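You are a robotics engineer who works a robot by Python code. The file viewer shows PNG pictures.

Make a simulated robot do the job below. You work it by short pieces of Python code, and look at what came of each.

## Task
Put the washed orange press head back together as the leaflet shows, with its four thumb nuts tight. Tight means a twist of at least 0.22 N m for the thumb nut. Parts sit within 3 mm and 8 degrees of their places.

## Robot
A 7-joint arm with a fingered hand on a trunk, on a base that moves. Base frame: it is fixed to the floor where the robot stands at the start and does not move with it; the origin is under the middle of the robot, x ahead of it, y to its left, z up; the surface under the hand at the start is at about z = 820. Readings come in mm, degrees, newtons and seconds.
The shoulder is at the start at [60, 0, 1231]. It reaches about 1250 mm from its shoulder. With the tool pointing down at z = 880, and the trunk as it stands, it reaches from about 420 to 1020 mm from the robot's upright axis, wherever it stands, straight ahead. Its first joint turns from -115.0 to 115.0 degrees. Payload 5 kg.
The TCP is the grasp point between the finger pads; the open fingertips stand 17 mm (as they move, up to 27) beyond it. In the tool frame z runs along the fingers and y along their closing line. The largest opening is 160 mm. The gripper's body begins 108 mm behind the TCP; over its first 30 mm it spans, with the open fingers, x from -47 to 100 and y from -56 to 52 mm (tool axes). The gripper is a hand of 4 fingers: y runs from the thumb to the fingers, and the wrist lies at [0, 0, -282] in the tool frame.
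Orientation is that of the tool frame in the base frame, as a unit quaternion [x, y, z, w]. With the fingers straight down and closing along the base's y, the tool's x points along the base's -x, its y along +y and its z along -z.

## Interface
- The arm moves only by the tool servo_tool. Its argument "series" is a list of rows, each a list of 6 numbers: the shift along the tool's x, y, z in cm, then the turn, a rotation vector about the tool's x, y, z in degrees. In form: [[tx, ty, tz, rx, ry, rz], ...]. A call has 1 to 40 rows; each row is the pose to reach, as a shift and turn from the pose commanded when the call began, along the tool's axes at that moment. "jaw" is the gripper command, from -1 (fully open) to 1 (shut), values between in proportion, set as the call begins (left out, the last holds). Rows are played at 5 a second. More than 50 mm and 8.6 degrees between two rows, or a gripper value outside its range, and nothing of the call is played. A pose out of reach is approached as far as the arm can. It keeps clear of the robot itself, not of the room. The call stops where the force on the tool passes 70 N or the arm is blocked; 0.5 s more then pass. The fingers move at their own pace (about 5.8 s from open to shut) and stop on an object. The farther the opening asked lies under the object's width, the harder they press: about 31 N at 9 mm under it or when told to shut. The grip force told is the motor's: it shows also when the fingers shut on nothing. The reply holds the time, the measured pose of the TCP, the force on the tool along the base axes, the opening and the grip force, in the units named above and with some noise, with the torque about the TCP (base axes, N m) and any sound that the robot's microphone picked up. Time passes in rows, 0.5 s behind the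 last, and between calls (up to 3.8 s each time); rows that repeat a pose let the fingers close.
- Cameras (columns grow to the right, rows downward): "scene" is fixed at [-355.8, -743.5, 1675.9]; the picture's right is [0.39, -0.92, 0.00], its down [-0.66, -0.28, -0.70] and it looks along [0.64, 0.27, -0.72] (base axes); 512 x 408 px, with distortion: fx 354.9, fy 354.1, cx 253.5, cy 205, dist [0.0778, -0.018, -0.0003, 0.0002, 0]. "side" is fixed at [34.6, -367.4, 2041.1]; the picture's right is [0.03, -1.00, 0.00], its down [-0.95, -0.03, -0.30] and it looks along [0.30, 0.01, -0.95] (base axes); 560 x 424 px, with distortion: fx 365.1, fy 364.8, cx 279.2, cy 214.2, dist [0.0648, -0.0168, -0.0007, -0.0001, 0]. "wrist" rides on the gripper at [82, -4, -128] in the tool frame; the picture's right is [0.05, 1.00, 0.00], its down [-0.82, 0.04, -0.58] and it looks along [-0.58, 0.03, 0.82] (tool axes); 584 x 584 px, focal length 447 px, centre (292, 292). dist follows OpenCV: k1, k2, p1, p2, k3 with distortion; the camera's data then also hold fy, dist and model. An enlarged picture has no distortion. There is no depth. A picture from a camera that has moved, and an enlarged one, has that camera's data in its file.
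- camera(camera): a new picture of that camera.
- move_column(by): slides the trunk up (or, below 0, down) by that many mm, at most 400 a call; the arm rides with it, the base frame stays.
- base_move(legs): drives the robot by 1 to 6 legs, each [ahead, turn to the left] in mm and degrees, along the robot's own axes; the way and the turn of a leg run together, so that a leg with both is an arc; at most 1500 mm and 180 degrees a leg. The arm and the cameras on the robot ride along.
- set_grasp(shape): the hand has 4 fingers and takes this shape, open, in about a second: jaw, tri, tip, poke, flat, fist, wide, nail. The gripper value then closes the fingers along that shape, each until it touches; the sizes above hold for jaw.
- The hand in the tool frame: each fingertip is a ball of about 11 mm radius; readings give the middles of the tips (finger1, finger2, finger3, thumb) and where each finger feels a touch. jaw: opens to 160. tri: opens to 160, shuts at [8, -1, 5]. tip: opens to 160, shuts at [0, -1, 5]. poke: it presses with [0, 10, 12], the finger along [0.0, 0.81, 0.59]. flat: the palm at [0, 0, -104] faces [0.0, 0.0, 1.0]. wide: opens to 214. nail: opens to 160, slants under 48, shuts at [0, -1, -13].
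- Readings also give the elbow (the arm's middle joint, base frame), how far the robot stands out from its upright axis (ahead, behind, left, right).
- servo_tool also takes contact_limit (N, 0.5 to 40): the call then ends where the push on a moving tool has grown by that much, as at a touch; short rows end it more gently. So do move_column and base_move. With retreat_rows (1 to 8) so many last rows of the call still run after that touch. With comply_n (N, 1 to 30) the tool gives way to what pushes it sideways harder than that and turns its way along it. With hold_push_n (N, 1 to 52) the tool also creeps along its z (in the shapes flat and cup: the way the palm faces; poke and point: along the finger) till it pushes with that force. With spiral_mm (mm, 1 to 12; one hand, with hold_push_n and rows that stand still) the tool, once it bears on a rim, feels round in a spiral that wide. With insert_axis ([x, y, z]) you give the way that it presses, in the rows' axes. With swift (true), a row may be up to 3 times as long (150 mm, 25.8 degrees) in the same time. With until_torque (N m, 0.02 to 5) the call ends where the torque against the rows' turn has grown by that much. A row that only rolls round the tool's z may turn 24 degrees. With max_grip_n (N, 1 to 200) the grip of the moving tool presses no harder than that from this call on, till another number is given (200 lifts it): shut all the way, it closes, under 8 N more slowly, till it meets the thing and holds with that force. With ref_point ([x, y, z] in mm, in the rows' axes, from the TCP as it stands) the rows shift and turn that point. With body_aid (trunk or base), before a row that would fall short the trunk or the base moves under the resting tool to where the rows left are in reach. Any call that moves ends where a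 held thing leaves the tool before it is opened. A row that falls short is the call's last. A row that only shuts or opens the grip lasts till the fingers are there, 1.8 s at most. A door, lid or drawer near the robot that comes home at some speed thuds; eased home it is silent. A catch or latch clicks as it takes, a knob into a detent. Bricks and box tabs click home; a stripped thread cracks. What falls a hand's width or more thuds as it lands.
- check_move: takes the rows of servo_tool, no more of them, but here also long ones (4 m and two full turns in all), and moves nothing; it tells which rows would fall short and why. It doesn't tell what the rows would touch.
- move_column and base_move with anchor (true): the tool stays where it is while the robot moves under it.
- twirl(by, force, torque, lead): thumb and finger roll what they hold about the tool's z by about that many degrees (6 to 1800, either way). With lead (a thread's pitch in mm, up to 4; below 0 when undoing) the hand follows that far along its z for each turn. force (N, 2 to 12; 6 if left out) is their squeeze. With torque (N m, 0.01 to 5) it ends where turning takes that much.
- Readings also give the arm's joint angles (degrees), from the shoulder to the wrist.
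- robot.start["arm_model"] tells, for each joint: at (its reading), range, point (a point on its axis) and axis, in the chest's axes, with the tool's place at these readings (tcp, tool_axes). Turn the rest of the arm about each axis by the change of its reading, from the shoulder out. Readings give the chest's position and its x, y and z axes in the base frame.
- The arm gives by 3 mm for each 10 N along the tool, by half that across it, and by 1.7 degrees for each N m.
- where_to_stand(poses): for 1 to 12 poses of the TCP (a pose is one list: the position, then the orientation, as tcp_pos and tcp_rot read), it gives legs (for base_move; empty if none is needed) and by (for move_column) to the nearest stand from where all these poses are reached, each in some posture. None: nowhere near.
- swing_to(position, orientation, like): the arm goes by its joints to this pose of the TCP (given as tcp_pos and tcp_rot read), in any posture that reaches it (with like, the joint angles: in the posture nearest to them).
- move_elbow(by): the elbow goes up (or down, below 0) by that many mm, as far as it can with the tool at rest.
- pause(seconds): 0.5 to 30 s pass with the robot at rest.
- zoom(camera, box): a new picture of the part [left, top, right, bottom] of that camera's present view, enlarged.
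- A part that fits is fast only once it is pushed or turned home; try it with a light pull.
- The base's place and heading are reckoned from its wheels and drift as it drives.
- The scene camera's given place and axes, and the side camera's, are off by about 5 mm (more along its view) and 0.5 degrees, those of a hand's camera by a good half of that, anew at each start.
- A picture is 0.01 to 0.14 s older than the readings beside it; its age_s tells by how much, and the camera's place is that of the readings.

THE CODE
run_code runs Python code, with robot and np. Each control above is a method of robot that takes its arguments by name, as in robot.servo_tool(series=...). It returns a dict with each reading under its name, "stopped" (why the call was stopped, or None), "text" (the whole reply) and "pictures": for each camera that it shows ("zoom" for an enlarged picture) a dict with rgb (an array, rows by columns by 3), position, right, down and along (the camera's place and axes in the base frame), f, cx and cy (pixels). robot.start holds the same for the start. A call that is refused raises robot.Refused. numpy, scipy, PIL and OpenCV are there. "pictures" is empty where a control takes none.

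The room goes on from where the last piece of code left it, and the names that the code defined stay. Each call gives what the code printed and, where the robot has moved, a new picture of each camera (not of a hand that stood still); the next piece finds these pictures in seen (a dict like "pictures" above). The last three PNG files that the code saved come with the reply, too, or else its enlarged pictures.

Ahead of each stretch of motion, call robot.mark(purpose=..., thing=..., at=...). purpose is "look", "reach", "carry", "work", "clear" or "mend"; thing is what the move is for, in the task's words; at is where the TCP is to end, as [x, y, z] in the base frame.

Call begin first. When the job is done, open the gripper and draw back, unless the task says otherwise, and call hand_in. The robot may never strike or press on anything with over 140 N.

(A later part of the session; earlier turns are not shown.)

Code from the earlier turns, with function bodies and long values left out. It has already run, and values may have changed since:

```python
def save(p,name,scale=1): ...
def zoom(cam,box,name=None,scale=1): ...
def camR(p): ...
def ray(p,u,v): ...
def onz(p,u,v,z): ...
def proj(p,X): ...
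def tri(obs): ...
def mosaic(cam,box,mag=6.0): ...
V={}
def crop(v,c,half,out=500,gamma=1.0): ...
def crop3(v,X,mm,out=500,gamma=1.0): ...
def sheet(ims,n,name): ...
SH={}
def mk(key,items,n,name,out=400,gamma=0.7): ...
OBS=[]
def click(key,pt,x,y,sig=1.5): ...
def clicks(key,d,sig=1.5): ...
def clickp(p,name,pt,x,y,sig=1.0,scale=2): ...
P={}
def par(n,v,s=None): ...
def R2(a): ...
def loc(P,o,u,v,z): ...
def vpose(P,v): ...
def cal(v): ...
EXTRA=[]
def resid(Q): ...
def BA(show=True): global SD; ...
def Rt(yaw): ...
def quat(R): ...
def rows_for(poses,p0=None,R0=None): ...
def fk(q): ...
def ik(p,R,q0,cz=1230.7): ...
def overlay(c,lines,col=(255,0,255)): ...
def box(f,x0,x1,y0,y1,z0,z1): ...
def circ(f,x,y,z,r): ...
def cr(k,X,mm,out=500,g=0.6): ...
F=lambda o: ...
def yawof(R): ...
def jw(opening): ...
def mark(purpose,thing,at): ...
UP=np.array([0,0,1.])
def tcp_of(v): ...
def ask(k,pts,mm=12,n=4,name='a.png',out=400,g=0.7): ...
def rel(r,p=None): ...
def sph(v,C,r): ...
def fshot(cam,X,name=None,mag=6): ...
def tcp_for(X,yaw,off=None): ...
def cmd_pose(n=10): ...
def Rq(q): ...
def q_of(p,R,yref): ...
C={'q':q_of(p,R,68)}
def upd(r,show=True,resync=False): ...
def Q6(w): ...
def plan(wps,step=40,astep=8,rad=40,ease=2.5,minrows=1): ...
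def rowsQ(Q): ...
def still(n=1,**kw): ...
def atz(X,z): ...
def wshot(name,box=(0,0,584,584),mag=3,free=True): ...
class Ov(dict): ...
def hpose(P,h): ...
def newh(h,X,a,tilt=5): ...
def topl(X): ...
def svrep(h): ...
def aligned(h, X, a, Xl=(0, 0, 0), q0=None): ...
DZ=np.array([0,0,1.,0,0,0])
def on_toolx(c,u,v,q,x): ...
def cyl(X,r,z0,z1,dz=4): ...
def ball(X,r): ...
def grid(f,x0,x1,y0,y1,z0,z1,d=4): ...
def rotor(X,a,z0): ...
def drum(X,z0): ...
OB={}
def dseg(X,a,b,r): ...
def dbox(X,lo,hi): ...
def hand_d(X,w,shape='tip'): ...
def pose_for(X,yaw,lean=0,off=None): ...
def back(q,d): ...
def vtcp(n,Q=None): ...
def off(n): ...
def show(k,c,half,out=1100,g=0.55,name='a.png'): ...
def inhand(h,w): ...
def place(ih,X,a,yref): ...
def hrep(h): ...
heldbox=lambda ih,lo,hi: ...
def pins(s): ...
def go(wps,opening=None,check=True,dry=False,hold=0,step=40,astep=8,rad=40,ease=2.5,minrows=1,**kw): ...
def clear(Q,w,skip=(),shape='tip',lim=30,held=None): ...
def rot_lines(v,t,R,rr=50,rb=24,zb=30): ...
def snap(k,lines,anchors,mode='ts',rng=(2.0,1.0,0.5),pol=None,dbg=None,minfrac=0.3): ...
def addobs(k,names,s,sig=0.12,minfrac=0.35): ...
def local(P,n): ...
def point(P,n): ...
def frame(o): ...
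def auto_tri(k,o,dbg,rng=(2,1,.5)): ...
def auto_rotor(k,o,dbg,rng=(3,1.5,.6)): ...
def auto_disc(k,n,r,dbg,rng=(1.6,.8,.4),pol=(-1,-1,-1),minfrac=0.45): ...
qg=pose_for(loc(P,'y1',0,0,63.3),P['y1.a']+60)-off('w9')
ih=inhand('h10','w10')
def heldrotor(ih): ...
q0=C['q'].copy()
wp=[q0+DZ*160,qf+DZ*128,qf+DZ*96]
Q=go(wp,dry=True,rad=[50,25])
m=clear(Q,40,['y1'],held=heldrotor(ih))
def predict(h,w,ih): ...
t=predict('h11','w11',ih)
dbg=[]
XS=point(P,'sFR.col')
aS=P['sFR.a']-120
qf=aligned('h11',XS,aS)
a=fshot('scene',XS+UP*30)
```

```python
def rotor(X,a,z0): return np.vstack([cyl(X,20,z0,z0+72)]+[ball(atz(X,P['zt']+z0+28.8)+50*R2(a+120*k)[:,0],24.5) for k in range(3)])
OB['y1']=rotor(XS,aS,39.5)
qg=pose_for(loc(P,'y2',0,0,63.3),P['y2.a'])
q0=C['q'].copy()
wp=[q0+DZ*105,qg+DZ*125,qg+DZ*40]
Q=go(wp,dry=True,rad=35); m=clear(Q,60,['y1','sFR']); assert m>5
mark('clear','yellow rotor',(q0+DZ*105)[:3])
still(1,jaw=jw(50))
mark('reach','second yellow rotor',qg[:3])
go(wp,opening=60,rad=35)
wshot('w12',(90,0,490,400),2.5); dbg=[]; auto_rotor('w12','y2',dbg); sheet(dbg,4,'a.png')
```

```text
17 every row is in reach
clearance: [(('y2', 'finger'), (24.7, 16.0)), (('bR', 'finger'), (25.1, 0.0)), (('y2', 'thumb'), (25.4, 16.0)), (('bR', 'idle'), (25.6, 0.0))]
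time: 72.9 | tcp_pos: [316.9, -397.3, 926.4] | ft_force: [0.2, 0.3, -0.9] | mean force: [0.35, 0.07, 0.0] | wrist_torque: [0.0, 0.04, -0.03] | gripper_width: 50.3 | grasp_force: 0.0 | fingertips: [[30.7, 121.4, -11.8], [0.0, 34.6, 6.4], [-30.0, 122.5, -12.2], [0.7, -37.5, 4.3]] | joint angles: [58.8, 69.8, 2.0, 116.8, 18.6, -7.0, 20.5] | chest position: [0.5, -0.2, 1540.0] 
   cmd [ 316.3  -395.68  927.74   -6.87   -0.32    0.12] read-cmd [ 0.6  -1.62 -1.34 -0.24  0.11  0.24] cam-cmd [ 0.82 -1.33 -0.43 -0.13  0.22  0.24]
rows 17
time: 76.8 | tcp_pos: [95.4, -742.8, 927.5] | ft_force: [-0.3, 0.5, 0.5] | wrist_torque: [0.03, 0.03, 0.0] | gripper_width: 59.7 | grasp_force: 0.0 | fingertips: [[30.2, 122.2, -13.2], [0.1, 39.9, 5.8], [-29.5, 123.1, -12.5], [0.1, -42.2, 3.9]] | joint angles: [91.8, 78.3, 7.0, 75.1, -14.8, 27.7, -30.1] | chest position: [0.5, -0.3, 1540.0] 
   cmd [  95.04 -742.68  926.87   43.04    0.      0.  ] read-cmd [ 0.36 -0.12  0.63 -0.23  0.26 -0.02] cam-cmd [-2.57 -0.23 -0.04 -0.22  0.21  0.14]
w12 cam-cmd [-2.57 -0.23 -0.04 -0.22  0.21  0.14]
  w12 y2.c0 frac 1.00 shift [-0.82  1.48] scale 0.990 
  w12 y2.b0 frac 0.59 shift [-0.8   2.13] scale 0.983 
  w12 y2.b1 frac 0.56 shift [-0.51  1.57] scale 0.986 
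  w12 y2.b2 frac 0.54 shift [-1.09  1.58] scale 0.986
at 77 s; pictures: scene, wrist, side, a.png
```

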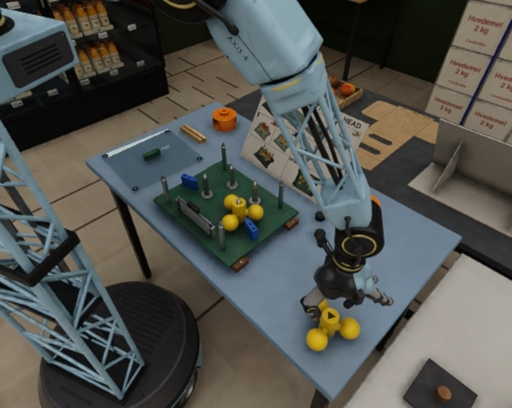

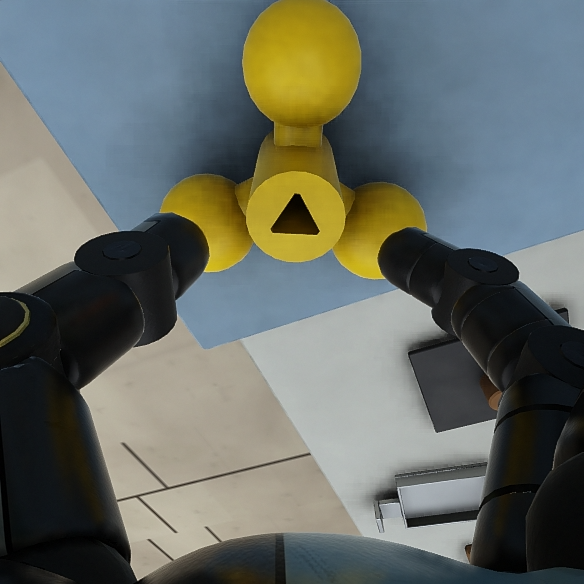

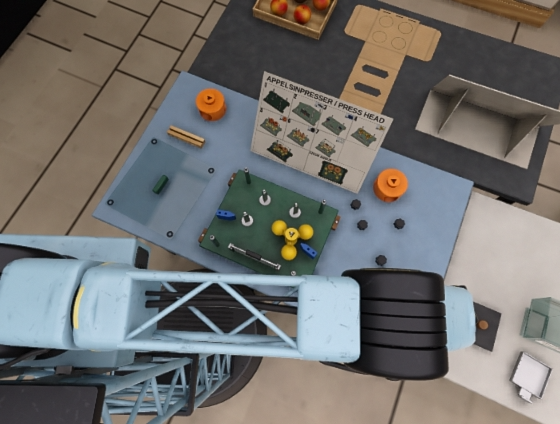

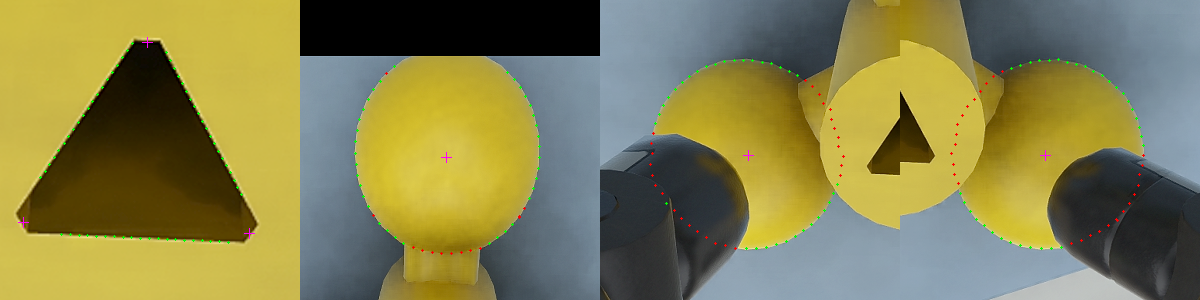

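```python
BA(False); print(off('w12'))
qg=pose_for(loc(P,'y2',0,0,63.3),P['y2.a'])-off('w12')
mark('reach','second yellow rotor',qg[:3])
go([qg],opening=50,step=12)
still(1,jaw=1,max_grip_n=15)
wshot('w13',(90,0,490,400),2.5)
newh('h13',loc(P,'y2',0,0,0),P['y2.a']); dbg=[]
auto_rotor('w13','h13:y2',dbg); BA(False); auto_rotor('w13','h13:y2',dbg); BA(False); hrep('h13'); sheet(dbg,4,'a.png')
```

```text
rms 0.5141440021126924
  out ('sc2', 'h2:sv.bR') [-2.57  0.23]
[-1.23  0.36  0.34 -0.2   0.26  0.08]
rows 6
time: 78.5 | tcp_pos: [95.0, -742.9, 886.5] | ft_force: [0.2, -0.1, 0.2] | wrist_torque: [0.0, 0.02, -0.01] | gripper_width: 50.7 | grasp_force: 0.0 | fingertips: [[29.8, 118.5, -9.8], [0.0, 35.1, 5.4], [-30.0, 124.1, -13.5], [-0.3, -38.6, 3.3]] | joint angles: [91.7, 82.7, 6.9, 71.3, -14.9, 26.7, -30.8] | chest position: [0.3, -0.3, 1540.0] 
   cmd [  95.76 -743.11  886.42   43.22   -0.26   -0.08] read-cmd [-0.76  0.21  0.08  0.22  0.19 -0.07] cam-cmd [-1.86  0.11 -0.04  0.12  0.21 -0.1 ]
time: 80.0 | tcp_pos: [95.0, -743.0, 886.3] | ft_force: [-0.2, -1.3, -0.6] | mean force: [-0.17, 0.19, -0.07] | wrist_torque: [-0.03, -0.02, 0.01] | gripper_width: 35.5 | grasp_force: 14.8 | fingertips: [[30.0, 109.5, -2.6], [-0.2, 28.0, 5.4], [-30.6, 112.7, -5.1], [0.0, -30.9, 3.9]] | touch: [-, [-0.4, 20.2, 6.2], -, [0.4, -20.7, 4.5]] | joint angles: [91.7, 82.7, 6.9, 71.3, -14.9, 26.7, -30.8] | chest position: [0.4, -0.4, 1540.0] 
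   cmd [  95.76 -743.11  886.42   43.22   -0.26   -0.08] read-cmd [-0.76  0.11 -0.12  0.22  0.19 -0.07] cam-cmd [-1.89 -0.01 -0.22  0.11  0.2  -0.09]
w13 cam-cmd [-1.89 -0.01 -0.22  0.11  0.2  -0.09]
  w13 h13:y2.c0 frac 1.00 shift [ 0.1  -0.16] scale 1.001 
  w13 h13:y2.b0 frac 0.67 shift [ 0.05 -0.25] scale 0.995 
  w13 h13:y2.b1 frac 0.36 shift [ 0.08 -0.13] scale 0.995 SKIPPED
  w13 h13:y2.b2 frac 0.46 shift [ 0.19 -0.21] scale 0.994 
rms 0.51024176219634
  out ('sc2', 'h2:sv.bR') [-2.57  0.23]
  w13 h13:y2.c0 frac 1.00 shift [ 0. -0.] scale 1.001 
  w13 h13:y2.b0 frac 0.64 shift [-0.01  0.01] scale 0.993 
  w13 h13:y2.b1 frac 0.36 shift [-0.04  0.02] scale 0.994 SKIPPED
  w13 h13:y2.b2 frac 0.46 shift [0.01 0.01] scale 0.993 
rms 0.5101723609988069
  out ('sc2', 'h2:sv.bR') [-2.57  0.23]
h13 at [  94.36 -742.53  818.47] plate [485.02 -84.72   0.01] a 43.09±0.18 tilt [-0.   -0.04] ± [0.19 0.25]
at 80 s; pictures: scene, wrist, side, a.png
```

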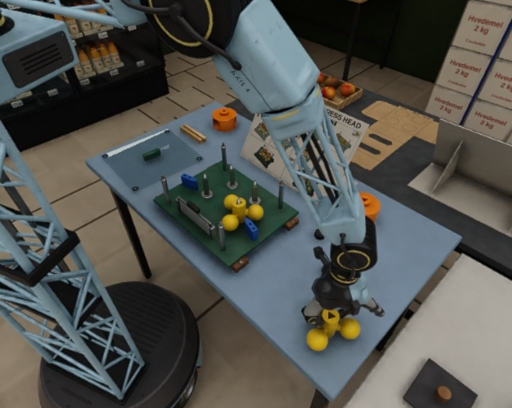

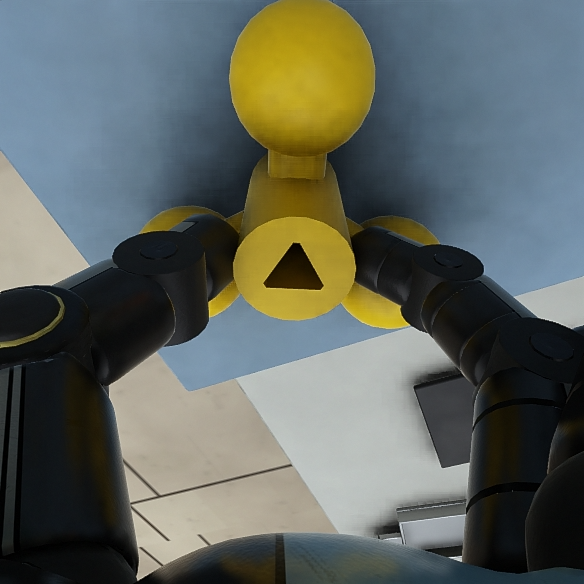

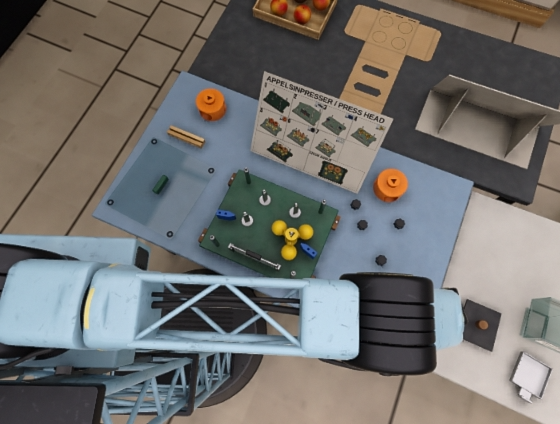

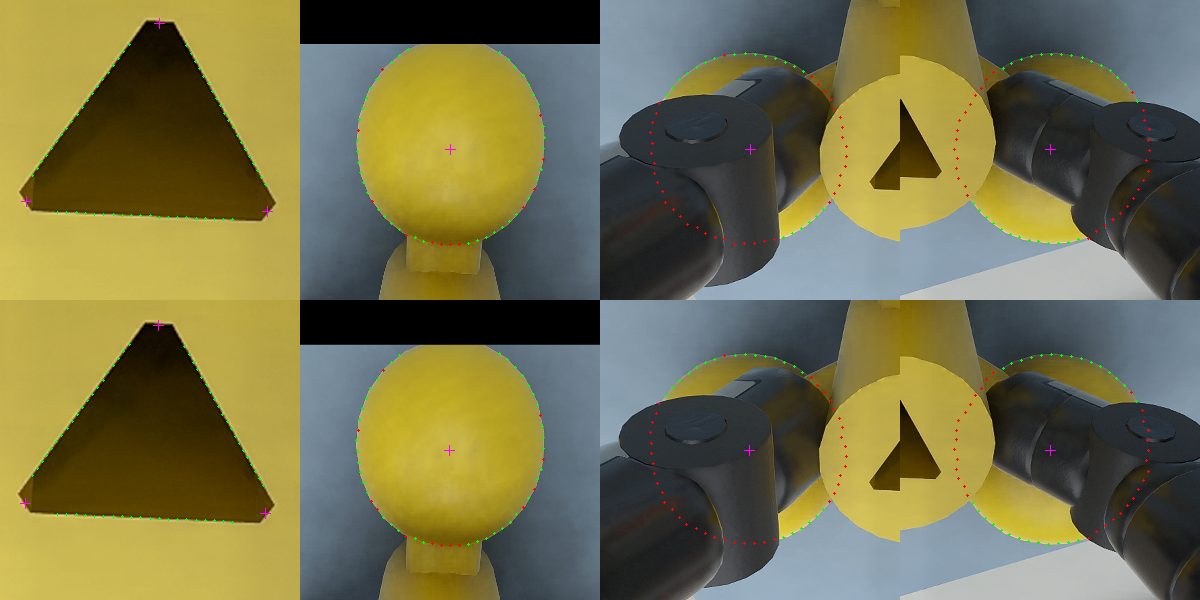

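```python
EXTRA.append(lambda Q:[(Q['sFL.a']+Q['sFR.a']-2*(Q['pl.a']+150))/0.7,(Q['sBL.a']+Q['sBR.a']-2*(Q['pl.a']+150))/0.7]); BA(False); print({k:round(P[k+'.a'],2) for k in('sFL','sFR','sBL','sBR')})
ih=inhand('h13','w13')
XS=point(P,'sFL.col'); aS=P['sFL.a']+120
qf=place(ih,XS,aS,144)-np.array([0.3,-0.3,0.3,0,.15,.1]); print(qf)
q0=C['q'].copy()
wp=[q0+DZ*175+np.r_[(qf-q0)[:2]*0.12,0,10,0,0],qf+DZ*135,qf+DZ*96]
Q=go(wp,dry=True,rad=[60,25]); m=clear(Q,40,['y2'],held=heldrotor(ih)); assert m>6
mark('carry','second yellow rotor',qf[:3])
go(wp,step=35,astep=7,rad=[60,25])
wshot('w14'); t=predict('h14','w14',ih); fshot('scene',t+UP*20,'sc14'); fshot('side',t+UP*20,'sd14')
dbg=[]; auto_rotor('w14','h14:y2',dbg); auto_rotor('sc14','h14:y2',dbg); auto_rotor('sd14','h14:y2',dbg)
for n,r_ in(('postBL',2.2),('postBR',2.2),('kBL',3.9),('sBR.top',2.7),('sBL.top',2.7),('sBR.col',19),('sFR.top',2.7)): auto_disc('w14',n,r_,dbg,minfrac=0.55)
sheet(dbg,6,'a.png'); sheet([cr('sc14',t,90,700),cr('sd14',t,90,700)],2,'b.png')
```

```text
rms 0.5112588753995221
  out ('sc2', 'h2:sv.bR') [-2.57  0.23]
{'sFL': np.float64(23.15), 'sFR': np.float64(53.14), 'sBL': np.float64(52.21), 'sBR': np.float64(23.9)}
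[ 378.01 -247.63  925.38  143.39   -0.01   -0.14]
20 every row is in reach
clearance: [(('sFL', 'held'), (9.1, 19.0))]
rows 23
time: 85.1 | tcp_pos: [377.8, -247.7, 1020.5] | ft_force: [0.3, 0.0, -1.0] | wrist_torque: [0.01, -0.03, -0.01] | gripper_width: 34.8 | grasp_force: 15.3 | fingertips: [[30.1, 96.5, 3.9], [-0.2, 28.0, 5.4], [-29.7, 95.0, 4.6], [0.1, -29.3, 4.4]] | touch: [-, [0.4, 19.4, 6.0], -, [-0.4, -19.5, 3.5]] | joint angles: [28.7, 59.2, -9.3, 132.4, -36.9, -13.9, -50.7] | chest position: [-0.8, 0.3, 1538.0] 
   cmd [ 378.01 -247.63 1021.38  143.39   -0.01   -0.14] read-cmd [-0.21 -0.07 -0.88 -0.12  0.34  0.03] cam-cmd [ 0.54 -1.24 -1.85 -0.03  0.22  0.06]
w14 cam-cmd [ 0.54 -1.24 -1.85 -0.03  0.22  0.06]
  w14 h14:y2.c0 frac 1.00 shift [ 0.41 -0.1 ] scale 1.000 
  w14 h14:y2.b0 frac 0.52 shift [ 0.12 -0.12] scale 0.999 
  w14 h14:y2.b1 frac 0.33 shift [ 0.08 -0.19] scale 0.996 SKIPPED
  w14 h14:y2.b2 frac 0.33 shift [-0.13 -0.46] scale 0.994 SKIPPED
  sc14 h14:y2.c0 frac 0.78 shift [ 0.38 -2.  ] scale 1.008 
  sc14 h14:y2.b0 frac 0.90 shift [-0.92 -0.68] scale 0.987 
  sc14 h14:y2.b1 frac 0.85 shift [-1.13 -0.78] scale 0.984 
  sc14 h14:y2.b2 frac 0.16 shift [ 0.4  -0.03] scale 0.977 SKIPPED
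  sd14 h14:y2.c0 frac 0.38 shift [0.9  1.46] scale 1.500 SKIPPED
  sd14 h14:y2.b0 frac 0.85 shift [-1.18 -0.42] scale 0.981 
  sd14 h14:y2.b1 frac 0.59 shift [-1.21 -0.24] scale 0.987 
  sd14 h14:y2.b2 frac 0.34 shift [-0.91 -0.  ] scale 0.986 SKIPPED
  w14 postBL frac 0.55 shift [-1.17 -0.51] scale 0.959 
  w14 postBR frac 0.37 shift [-1.4   0.06] scale 1.145 SKIPPED
  w14 kBL frac 0.76 shift [-1.15 -0.19] scale 0.940 
  w14 sBR.top frac 0.53 shift [-0.51  1.07] scale 1.138 SKIPPED
  w14 sBL.top frac 1.00 shift [-0.73 -0.1 ] scale 1.112 
  w14 sBR.col frac 0.47 shift [0.48 0.54] scale 0.990 SKIPPED
at 85 s; pictures: scene, wrist, side, a.png, b.png
```

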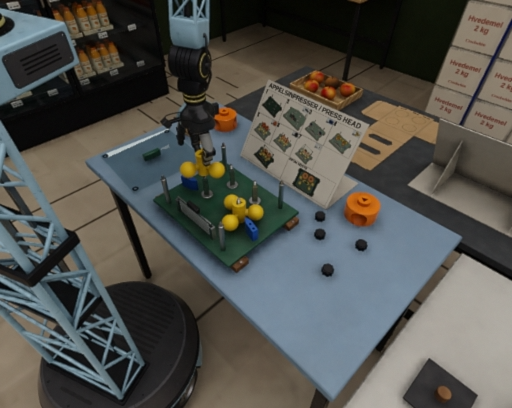

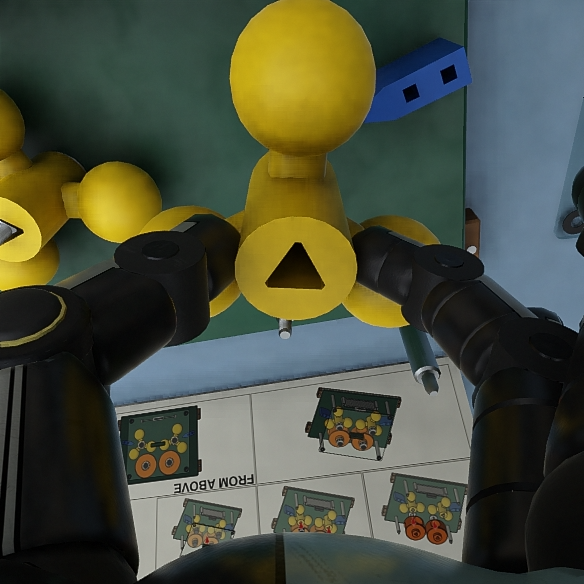

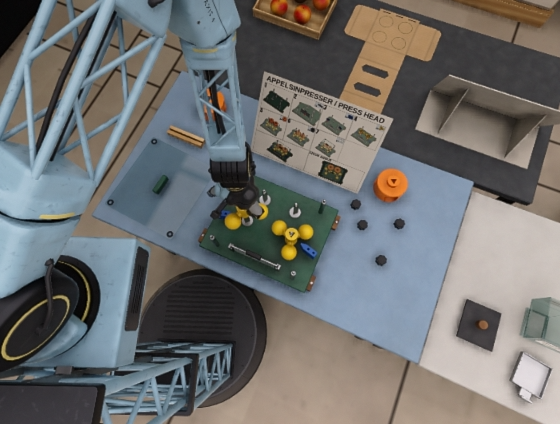

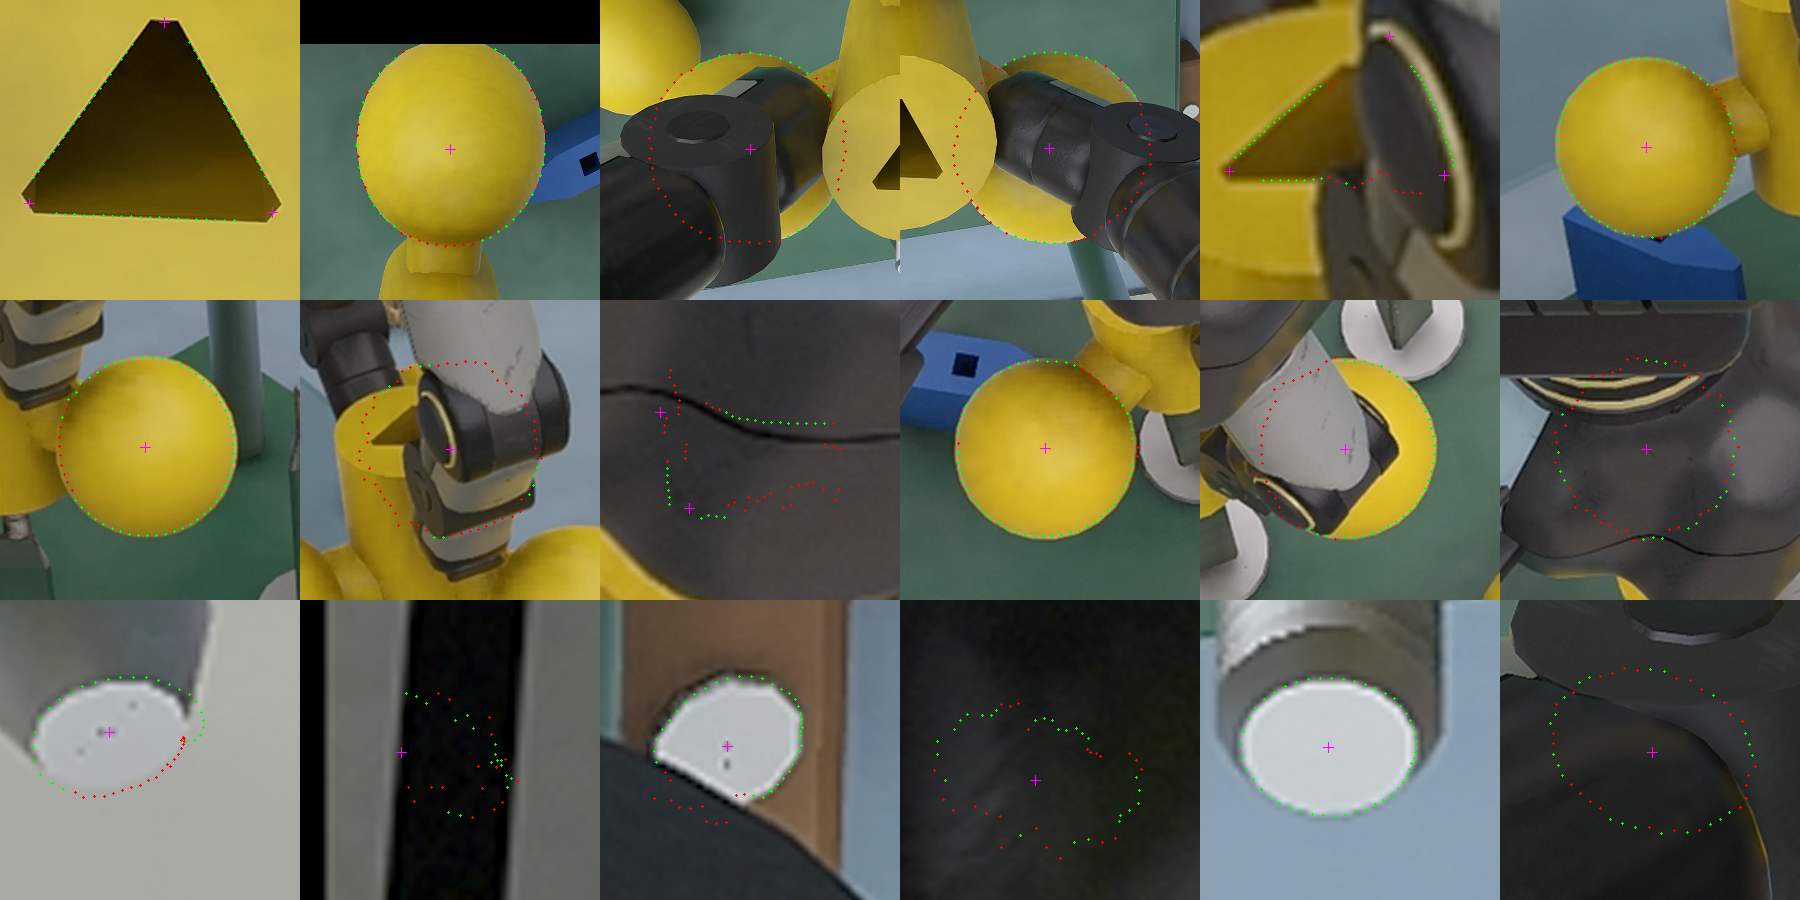

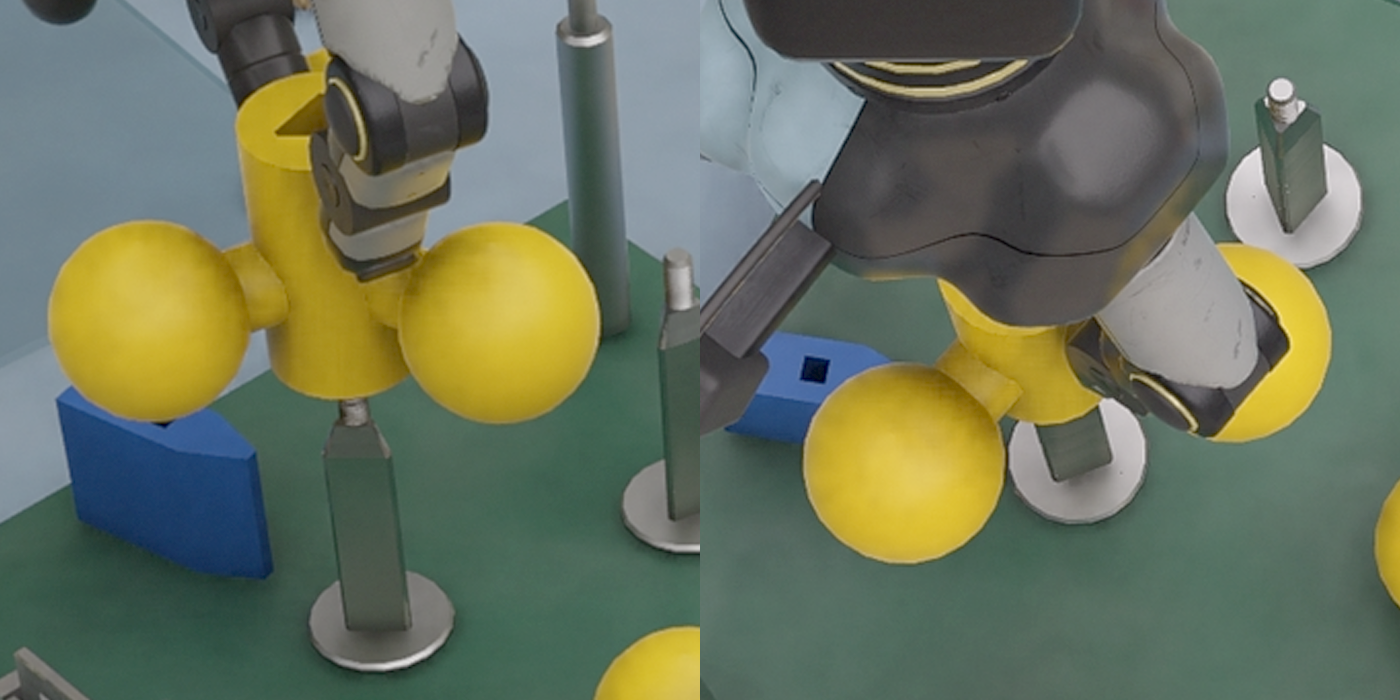

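```python
def drop(k,pref): OBS[:]=[o for o in OBS if not(o[0]==k and o[1].startswith(pref))]
drop('sc14','h14:y2.c'); drop('w14','kBL'); drop('sc2','h2:sv.bR')
BA(False); hrep('h14')
XS=point(P,'sFL.col'); aS=P['sFL.a']+120; qf=aligned('h14',XS,aS); print(XS,aS,off('w14'),qf-C['q'])
assert np.abs((qf-C['q'])[[0,1,3,4,5]]).max()<3
c=crop(V['w14'],(880,1400),560,1120,0.8); save(c['rgb'][::-1,::-1][300:900],'b.png')
mark('carry','second yellow rotor',qf[:3])
go([qf+DZ*92,qf-DZ*3],step=5,astep=3,rad=1,ease=0,contact_limit=7)
a=fshot('scene',XS+UP*30)
save(overlay(cr(a,XS+UP*30,85,900),rot_lines(a,XS,R2(aS),50,24.5,28.8)),'a.png')
```

```text
rms 0.49635590993756745
h14 at [ 377.95 -247.65  952.38] plate [-80.11  -6.8  133.66] a 143.02±0.19 tilt [-0.26  0.32] ± [0.25 0.27]
[ 377.73 -247.73  858.15] 143.16649100831316 [ 0.61 -0.6  -1.28 -0.07  0.23 -0.01] [ -0.6   -0.41 -94.23   0.15   0.27  -0.32]
rows 20
time: 89.9 | tcp_pos: [376.5, -248.9, 927.2] | ft_force: [-0.1, -0.1, -0.1] | wrist_torque: [0.03, 0.03, 0.01] | gripper_width: 35.0 | grasp_force: 15.1 | fingertips: [[30.1, 96.5, 3.9], [-0.2, 28.0, 5.4], [-29.7, 95.0, 4.6], [0.1, -29.3, 4.4]] | touch: [-, [-0.5, 20.1, 6.5], -, [0.8, -19.2, 3.9]] | joint angles: [26.2, 71.7, -10.9, 125.0, -33.8, -19.6, -50.8] | chest position: [-0.8, 0.3, 1537.9] | stopped in row 20: the force on the tool changed by as much as was asked; the commanded pose now lies on the row's line, as far along as the tool got 
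   cmd [ 377.54 -248.05  925.57  143.49    0.22   -0.45] read-cmd [-1.04 -0.85  1.63 -0.11  0.07  0.23] cam-cmd [-0.88 -2.04  0.64 -0.12  0.01  0.28]
   on line [ 377.41 -248.04  925.56  143.54    0.25   -0.45]
at 90 s; pictures: scene, wrist, side, b.png, a.png
```

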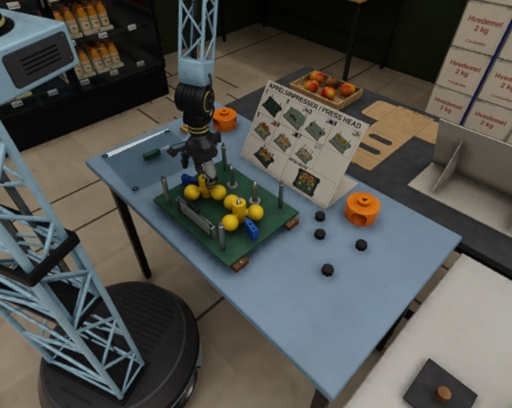

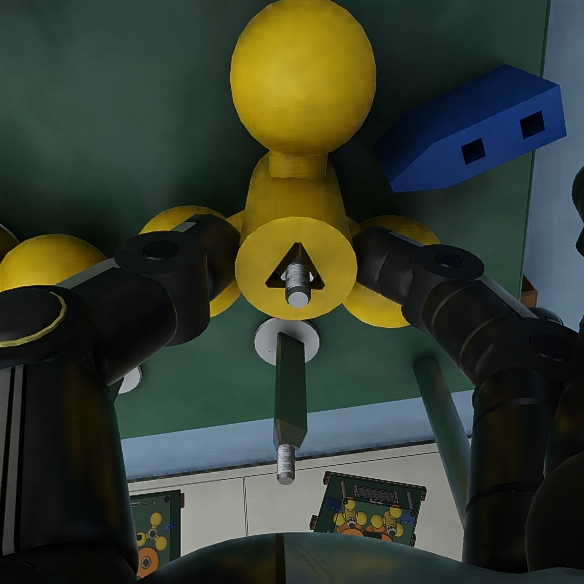

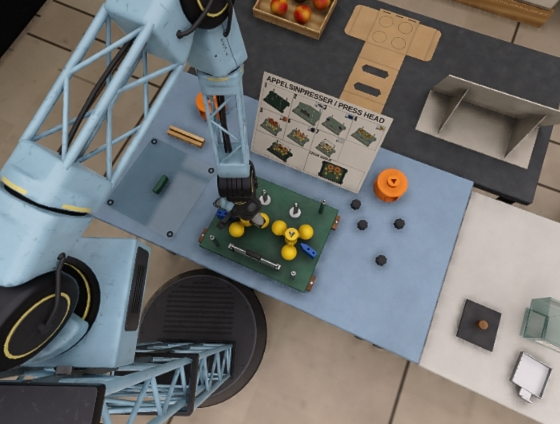

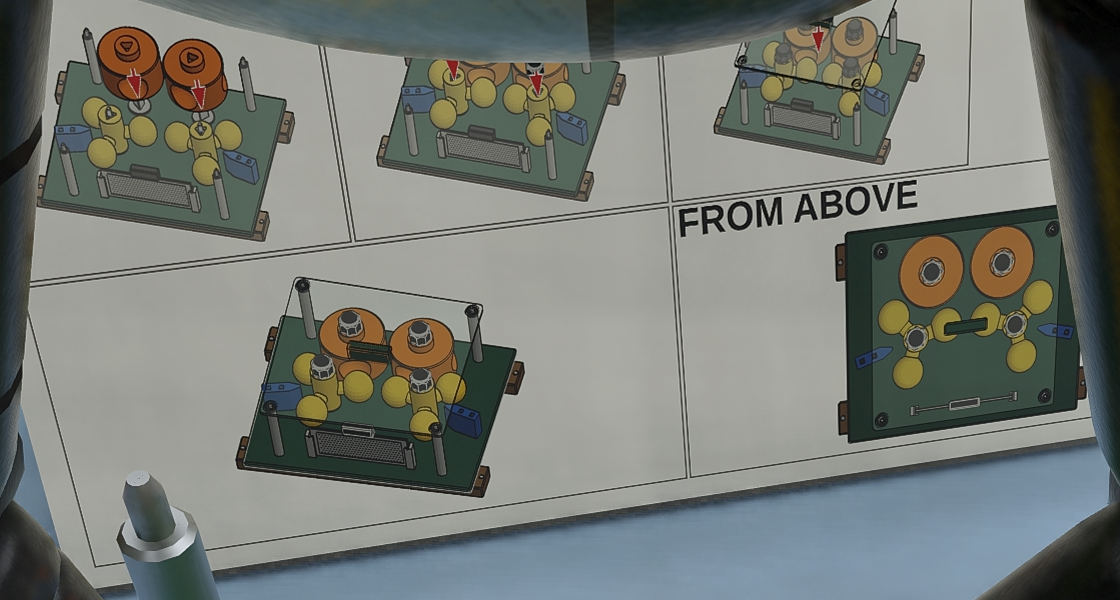

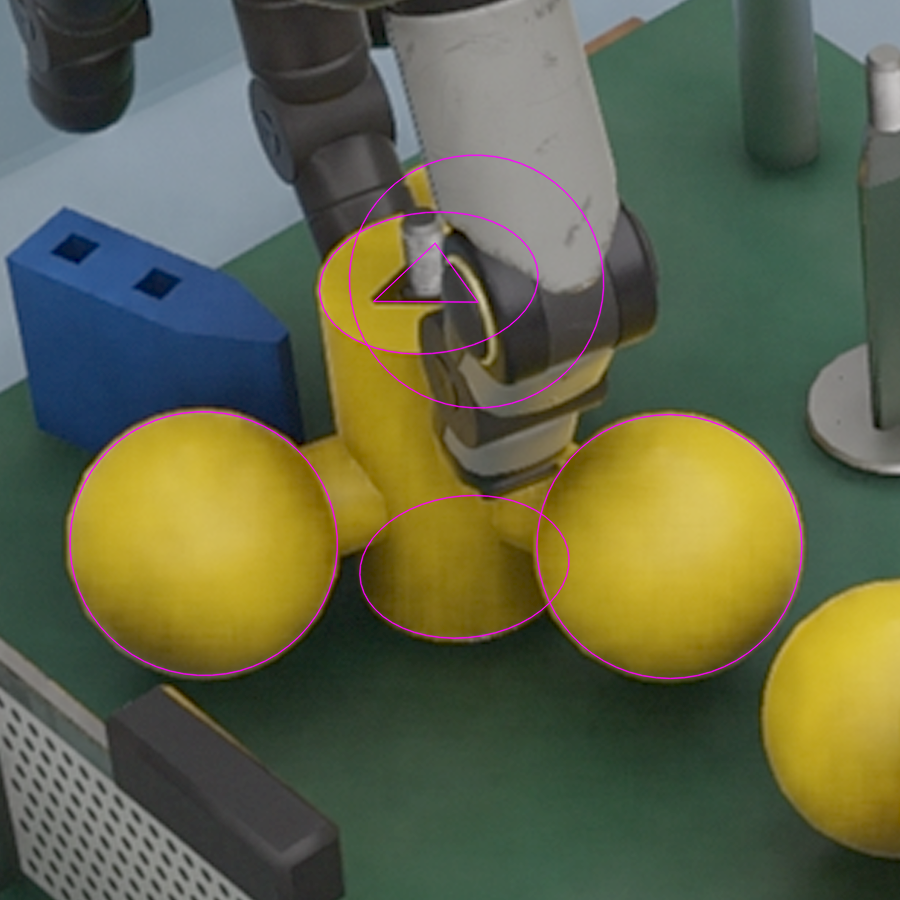

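```python
OB['y2']=rotor(XS,aS,39.5)
def toolgrid(q,x):
    R=Rq(q); f=lambda y,z:q[:3]+R@[x,y,z]
    return [[f(-50,z),f(50,z)] for z in(6,17,22)]+[[f(y,6),f(y,22)] for y in(-30,-20,20,30)]
ims=[]
for k,w,x in(('sc11','w11',0),('sc2','w2',0),('sc8','w8',0),('w11','w11',0)):
    q=vtcp(w); ims.append(overlay(cr(k,q[:3]-UP*8,55,800,0.45),toolgrid(q,x)))
sheet(ims,2,'a.png')
```

```text
at 90 s; pictures: a.png
```

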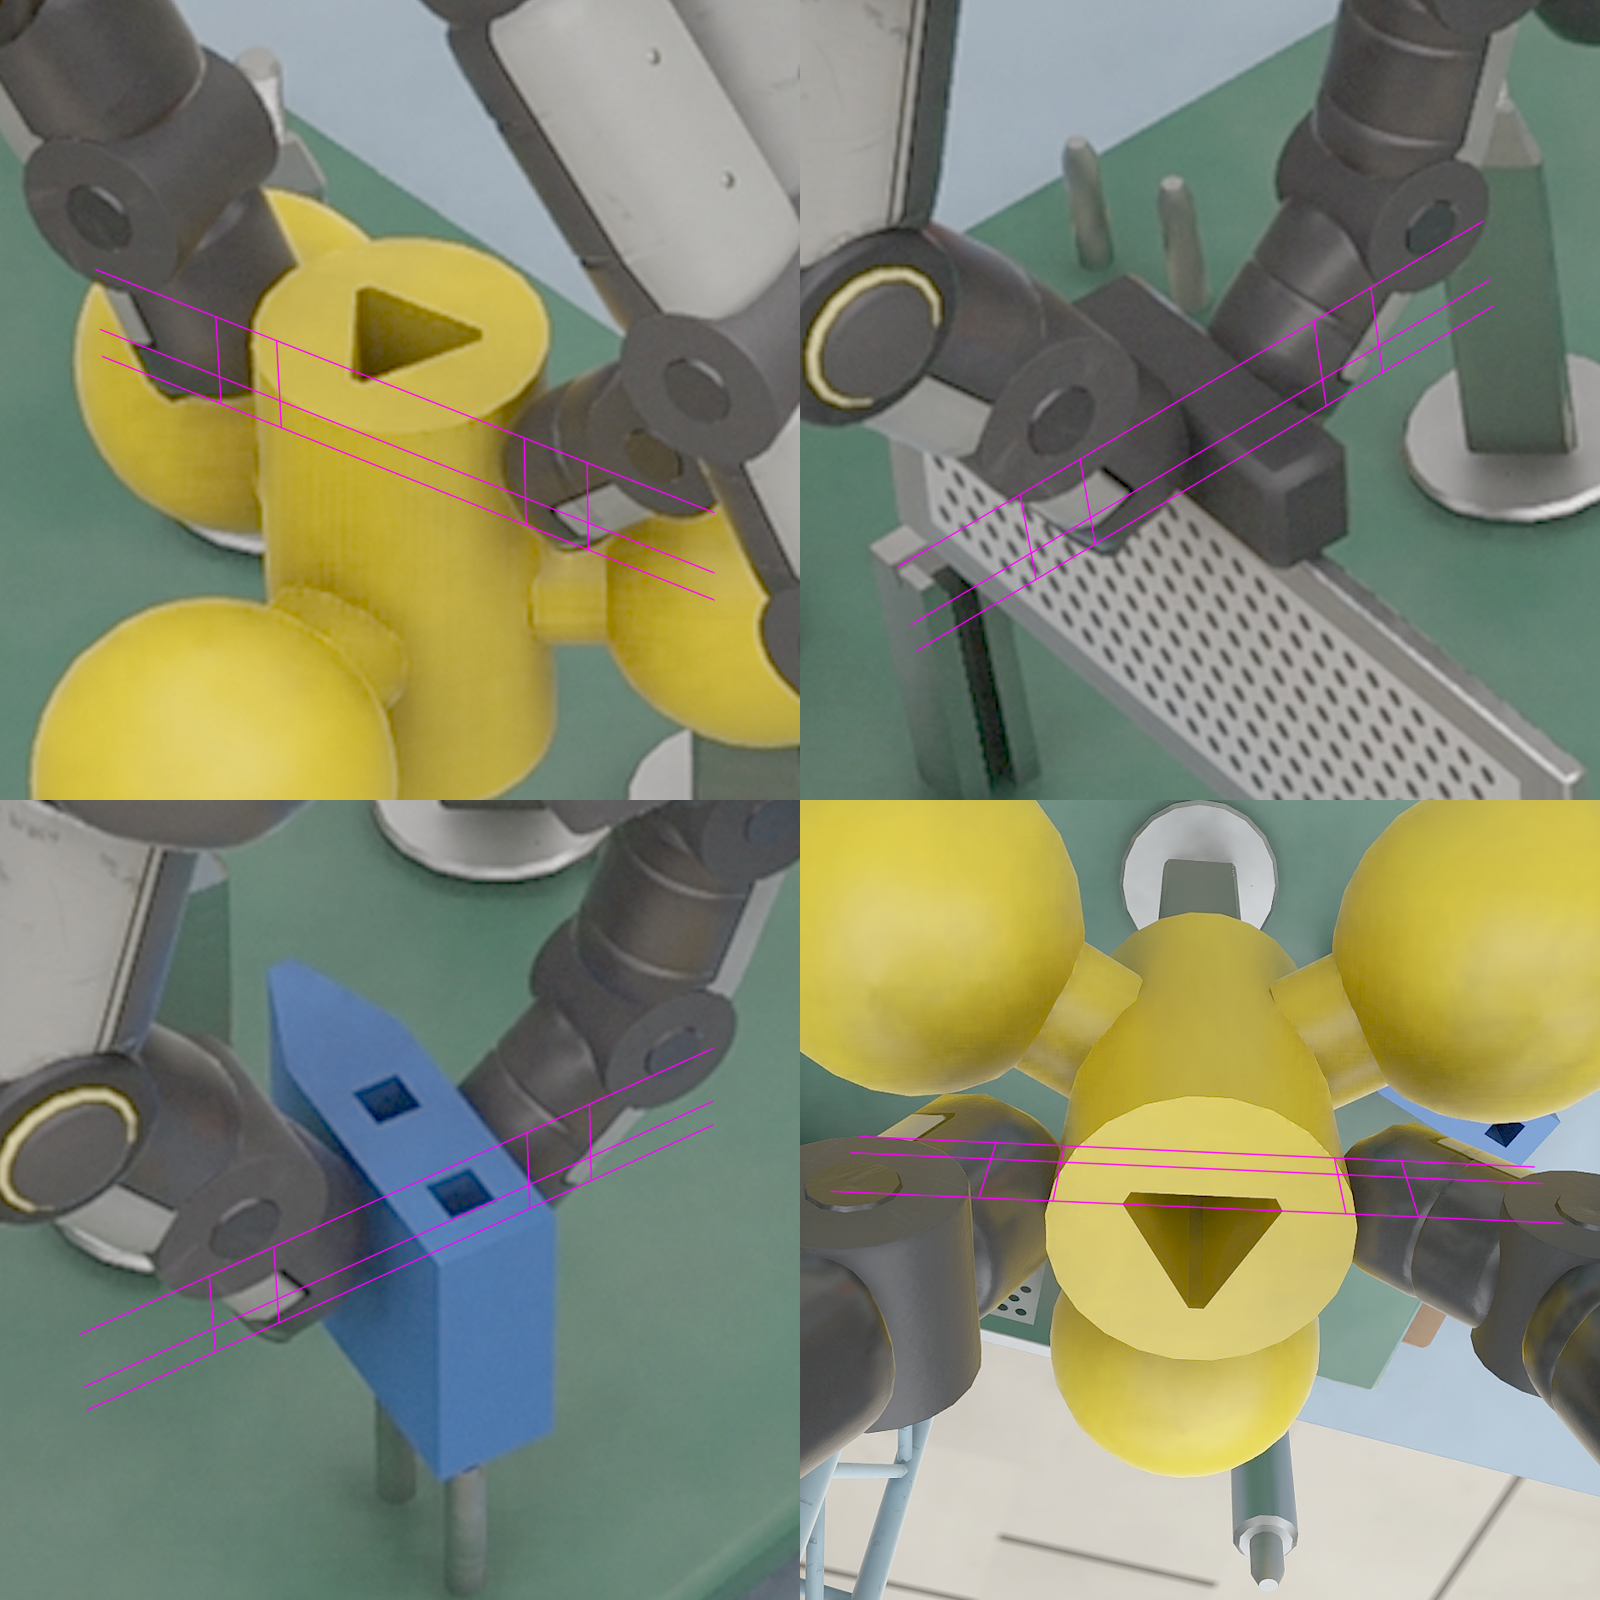

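```python
import io,contextlib
def quiet(f,*a,**k):
    s=io.StringIO()
    with contextlib.redirect_stdout(s): return f(*a,**k)
def scan(X,skip,w=52,ys=range(-60,241,10),H=150):
    return ' '.join(f'{y}:{quiet(clear,[pose_for(X,y),pose_for(X,y)+DZ*H/2,pose_for(X,y)+DZ*H],w,skip,lim=40):.0f}' for y in ys)
print('oL',scan(loc(P,'oL',0,0,70.5),['oL']))
print('oR',scan(loc(P,'oR',0,0,70.5),['oR']))
print('sBL',scan(point(P,'sBL.col')+UP*70.5,['sBL']))
print('sBR',scan(point(P,'sBR.col')+UP*70.5,['sBR']))
wshot('w15',(190,290,385,485),3); show('w15',(288,400),95,g=0.45)
```

```text
oL -60:40 -50:40 -40:40 -30:40 -20:40 -10:40 0:40 10:40 20:40 30:40 40:40 50:40 60:40 70:40 80:40 90:40 100:40 110:40 120:40 130:40 140:40 150:40 160:40 170:40 180:40 190:40 200:40 210:40 220:40 230:40 240:40
oR -60:26 -50:20 -40:15 -30:13 -20:12 -10:17 0:25 10:23 20:10 30:1 40:-0 50:-0 60:13 70:28 80:29 90:12 100:-6 110:-11 120:-13 130:-13 140:-12 150:-12 160:-13 170:-12 180:-12 190:-9 200:5 210:20 220:36 230:40 240:40
sBL -60:5 -50:-0 -40:-8 -30:-2 -20:9 -10:-6 0:-7 10:6 20:23 30:21 40:17 50:14 60:15 70:18 80:23 90:17 100:2 110:-12 120:-9 130:5 140:-2 150:-12 160:-6 170:9 180:9 190:9 200:-5 210:-12 220:-12 230:-8 240:-11
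sBR -60:2 -50:9 -40:11 -30:4 -20:-10 -10:-10 0:4 10:-0 20:-12 30:-7 40:8 50:22 60:21 70:16 80:14 90:15 100:18 110:23 120:17 130:1 140:-7 150:-1 160:8 170:-6 180:-6 190:-0 200:6 210:8 220:8 230:-6 240:-11
w15 cam-cmd [-0.75 -2.05  0.65 -0.16 -0.02  0.29]
at 90 s; pictures: a.png
```

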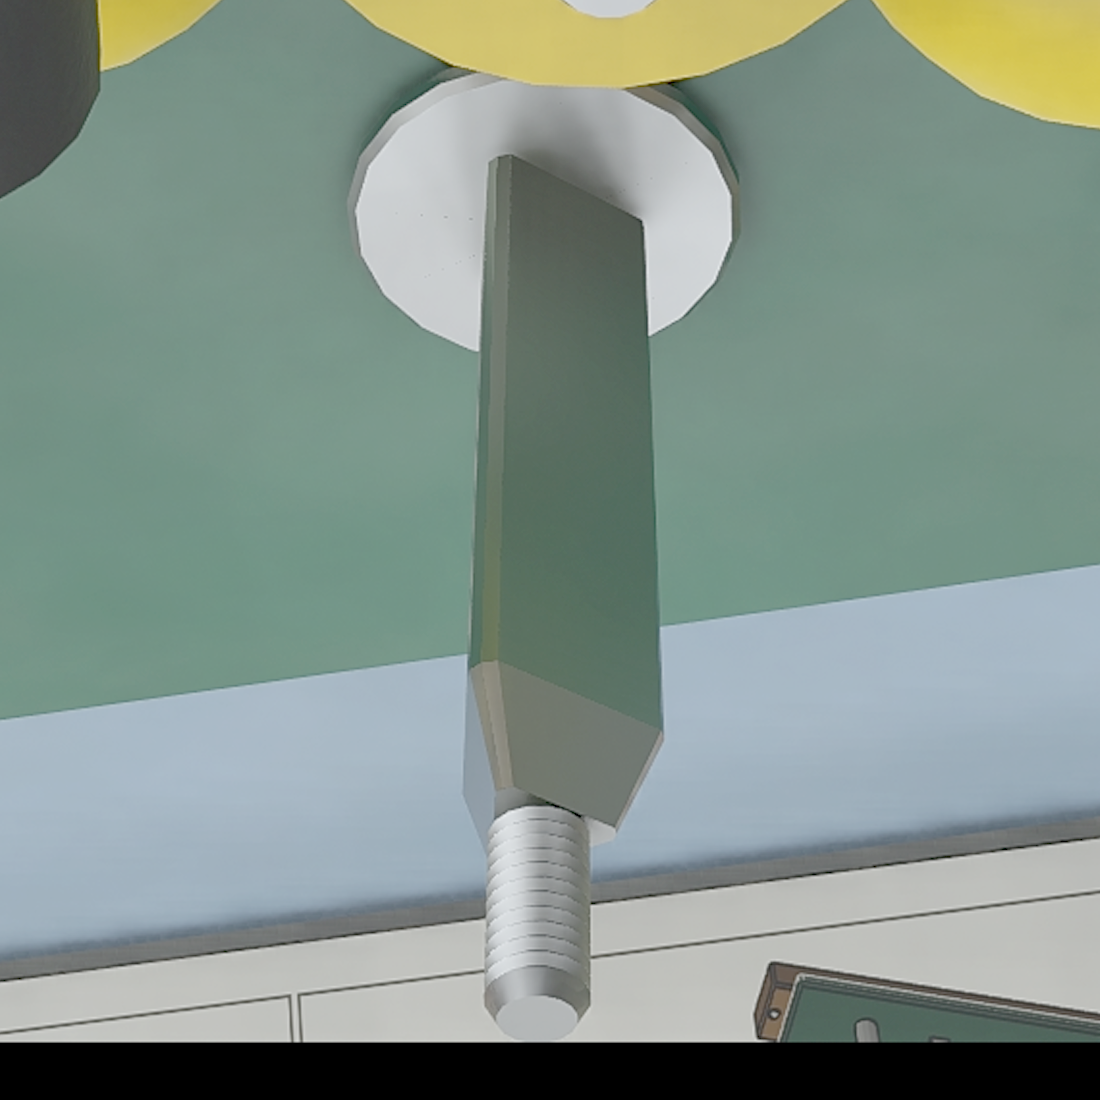

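```python
clicks('w15',{'sBL.c1':[(499,156)],'sBL.s1':[(480,661)],'sBL.s0':[(663,739,3)],'sBL.top':[(536,1019)]},2); auto_disc('w15','sBL.col',19,None); BA(False); print({k:round(P[k+'.a'],2) for k in('sBL','sBR')})
c=cal(SH['w15'][0][0]); X=point(P,'sBL.top'); d=(c['position']-X)*[1,1,0]; d/=np.linalg.norm(d)
print('px per mm on stud',[proj(c,X+d*4-UP*z)[1] for z in(1,2,15,16)])
qg=pose_for(loc(P,'oL',0,0,70.5),65)
q0=C['q'].copy()
wp=[q0+DZ*95,qg+DZ*115,qg+DZ*32]
Q=go(wp,dry=True,rad=30); m=clear(Q,60,['y2','sFL']); assert m>5
mark('clear','second yellow rotor',(q0+DZ*95)[:3])
still(1,jaw=jw(50))
mark('reach','orange drum',qg[:3])
go(wp,opening=56,rad=30)
wshot('w16',(90,20,490,420),2.5); dbg=[]; auto_tri('w16','oL',dbg,rng=(3,1.5,.5)); sheet(dbg,1,'a.png')
```

```text
w15 sBL.col frac 0.67 shift [-1.29  0.03] scale 0.994 
rms 0.49686348393554325
{'sBL': np.float64(52.73), 'sBR': np.float64(23.5)}
px per mm on stud [np.float64(974.6581380987802), np.float64(962.2143946474068), np.float64(809.7726925378324), np.float64(798.7197275777835)]
18 every row is in reach
clearance: [(('bL', 'finger'), (23.6, 0.0)), (('bL', 'idle'), (23.9, 0.0)), (('oL', 'finger'), (24.3, 17.0)), (('oL', 'thumb'), (24.6, 17.0))]
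time: 91.6 | tcp_pos: [377.0, -248.9, 926.9] | ft_force: [-0.9, 0.1, 0.9] | mean force: [-0.31, 0.05, 0.29] | wrist_torque: [-0.04, -0.02, 0.0] | gripper_width: 49.3 | grasp_force: 0.1 | fingertips: [[30.5, 123.7, -13.8], [0.2, 35.4, 6.5], [-30.6, 124.2, -13.8], [0.5, -38.2, 3.6]] | joint angles: [26.2, 71.8, -10.9, 125.0, -33.8, -19.6, -50.7] | chest position: [-0.7, 0.3, 1538.0] 
   cmd [ 377.41 -248.04  925.56  143.54    0.25   -0.45] read-cmd [-0.41 -0.86  1.34 -0.26 -0.    0.13] cam-cmd [-0.45 -2.66  0.11 -0.2  -0.    0.23]
rows 18
time: 95.6 | tcp_pos: [831.0, -85.6, 927.6] | ft_force: [0.5, 0.2, 0.2] | wrist_torque: [0.02, 0.03, -0.01] | gripper_width: 54.7 | grasp_force: 0.1 | fingertips: [[29.6, 123.7, -15.3], [0.4, 38.0, 7.3], [-30.3, 124.2, -14.3], [0.3, -39.8, 4.1]] | joint angles: [3.7, 80.3, -4.6, 68.6, 8.9, 31.5, 13.2] | chest position: [-0.4, 0.4, 1538.0] 
   cmd [828.16 -85.89 926.14  65.     0.     0.  ] read-cmd [ 2.84  0.29  1.46 -0.32  0.04  0.16] cam-cmd [ 2.15 -1.76  1.09 -0.2  -0.02  0.18]
w16 cam-cmd [ 2.15 -1.76  1.09 -0.2  -0.02  0.18]
  w16 oL.c0 frac 1.00 shift [ 0.2  -0.32] scale 0.993
at 96 s; pictures: scene, wrist, side, a.png
```

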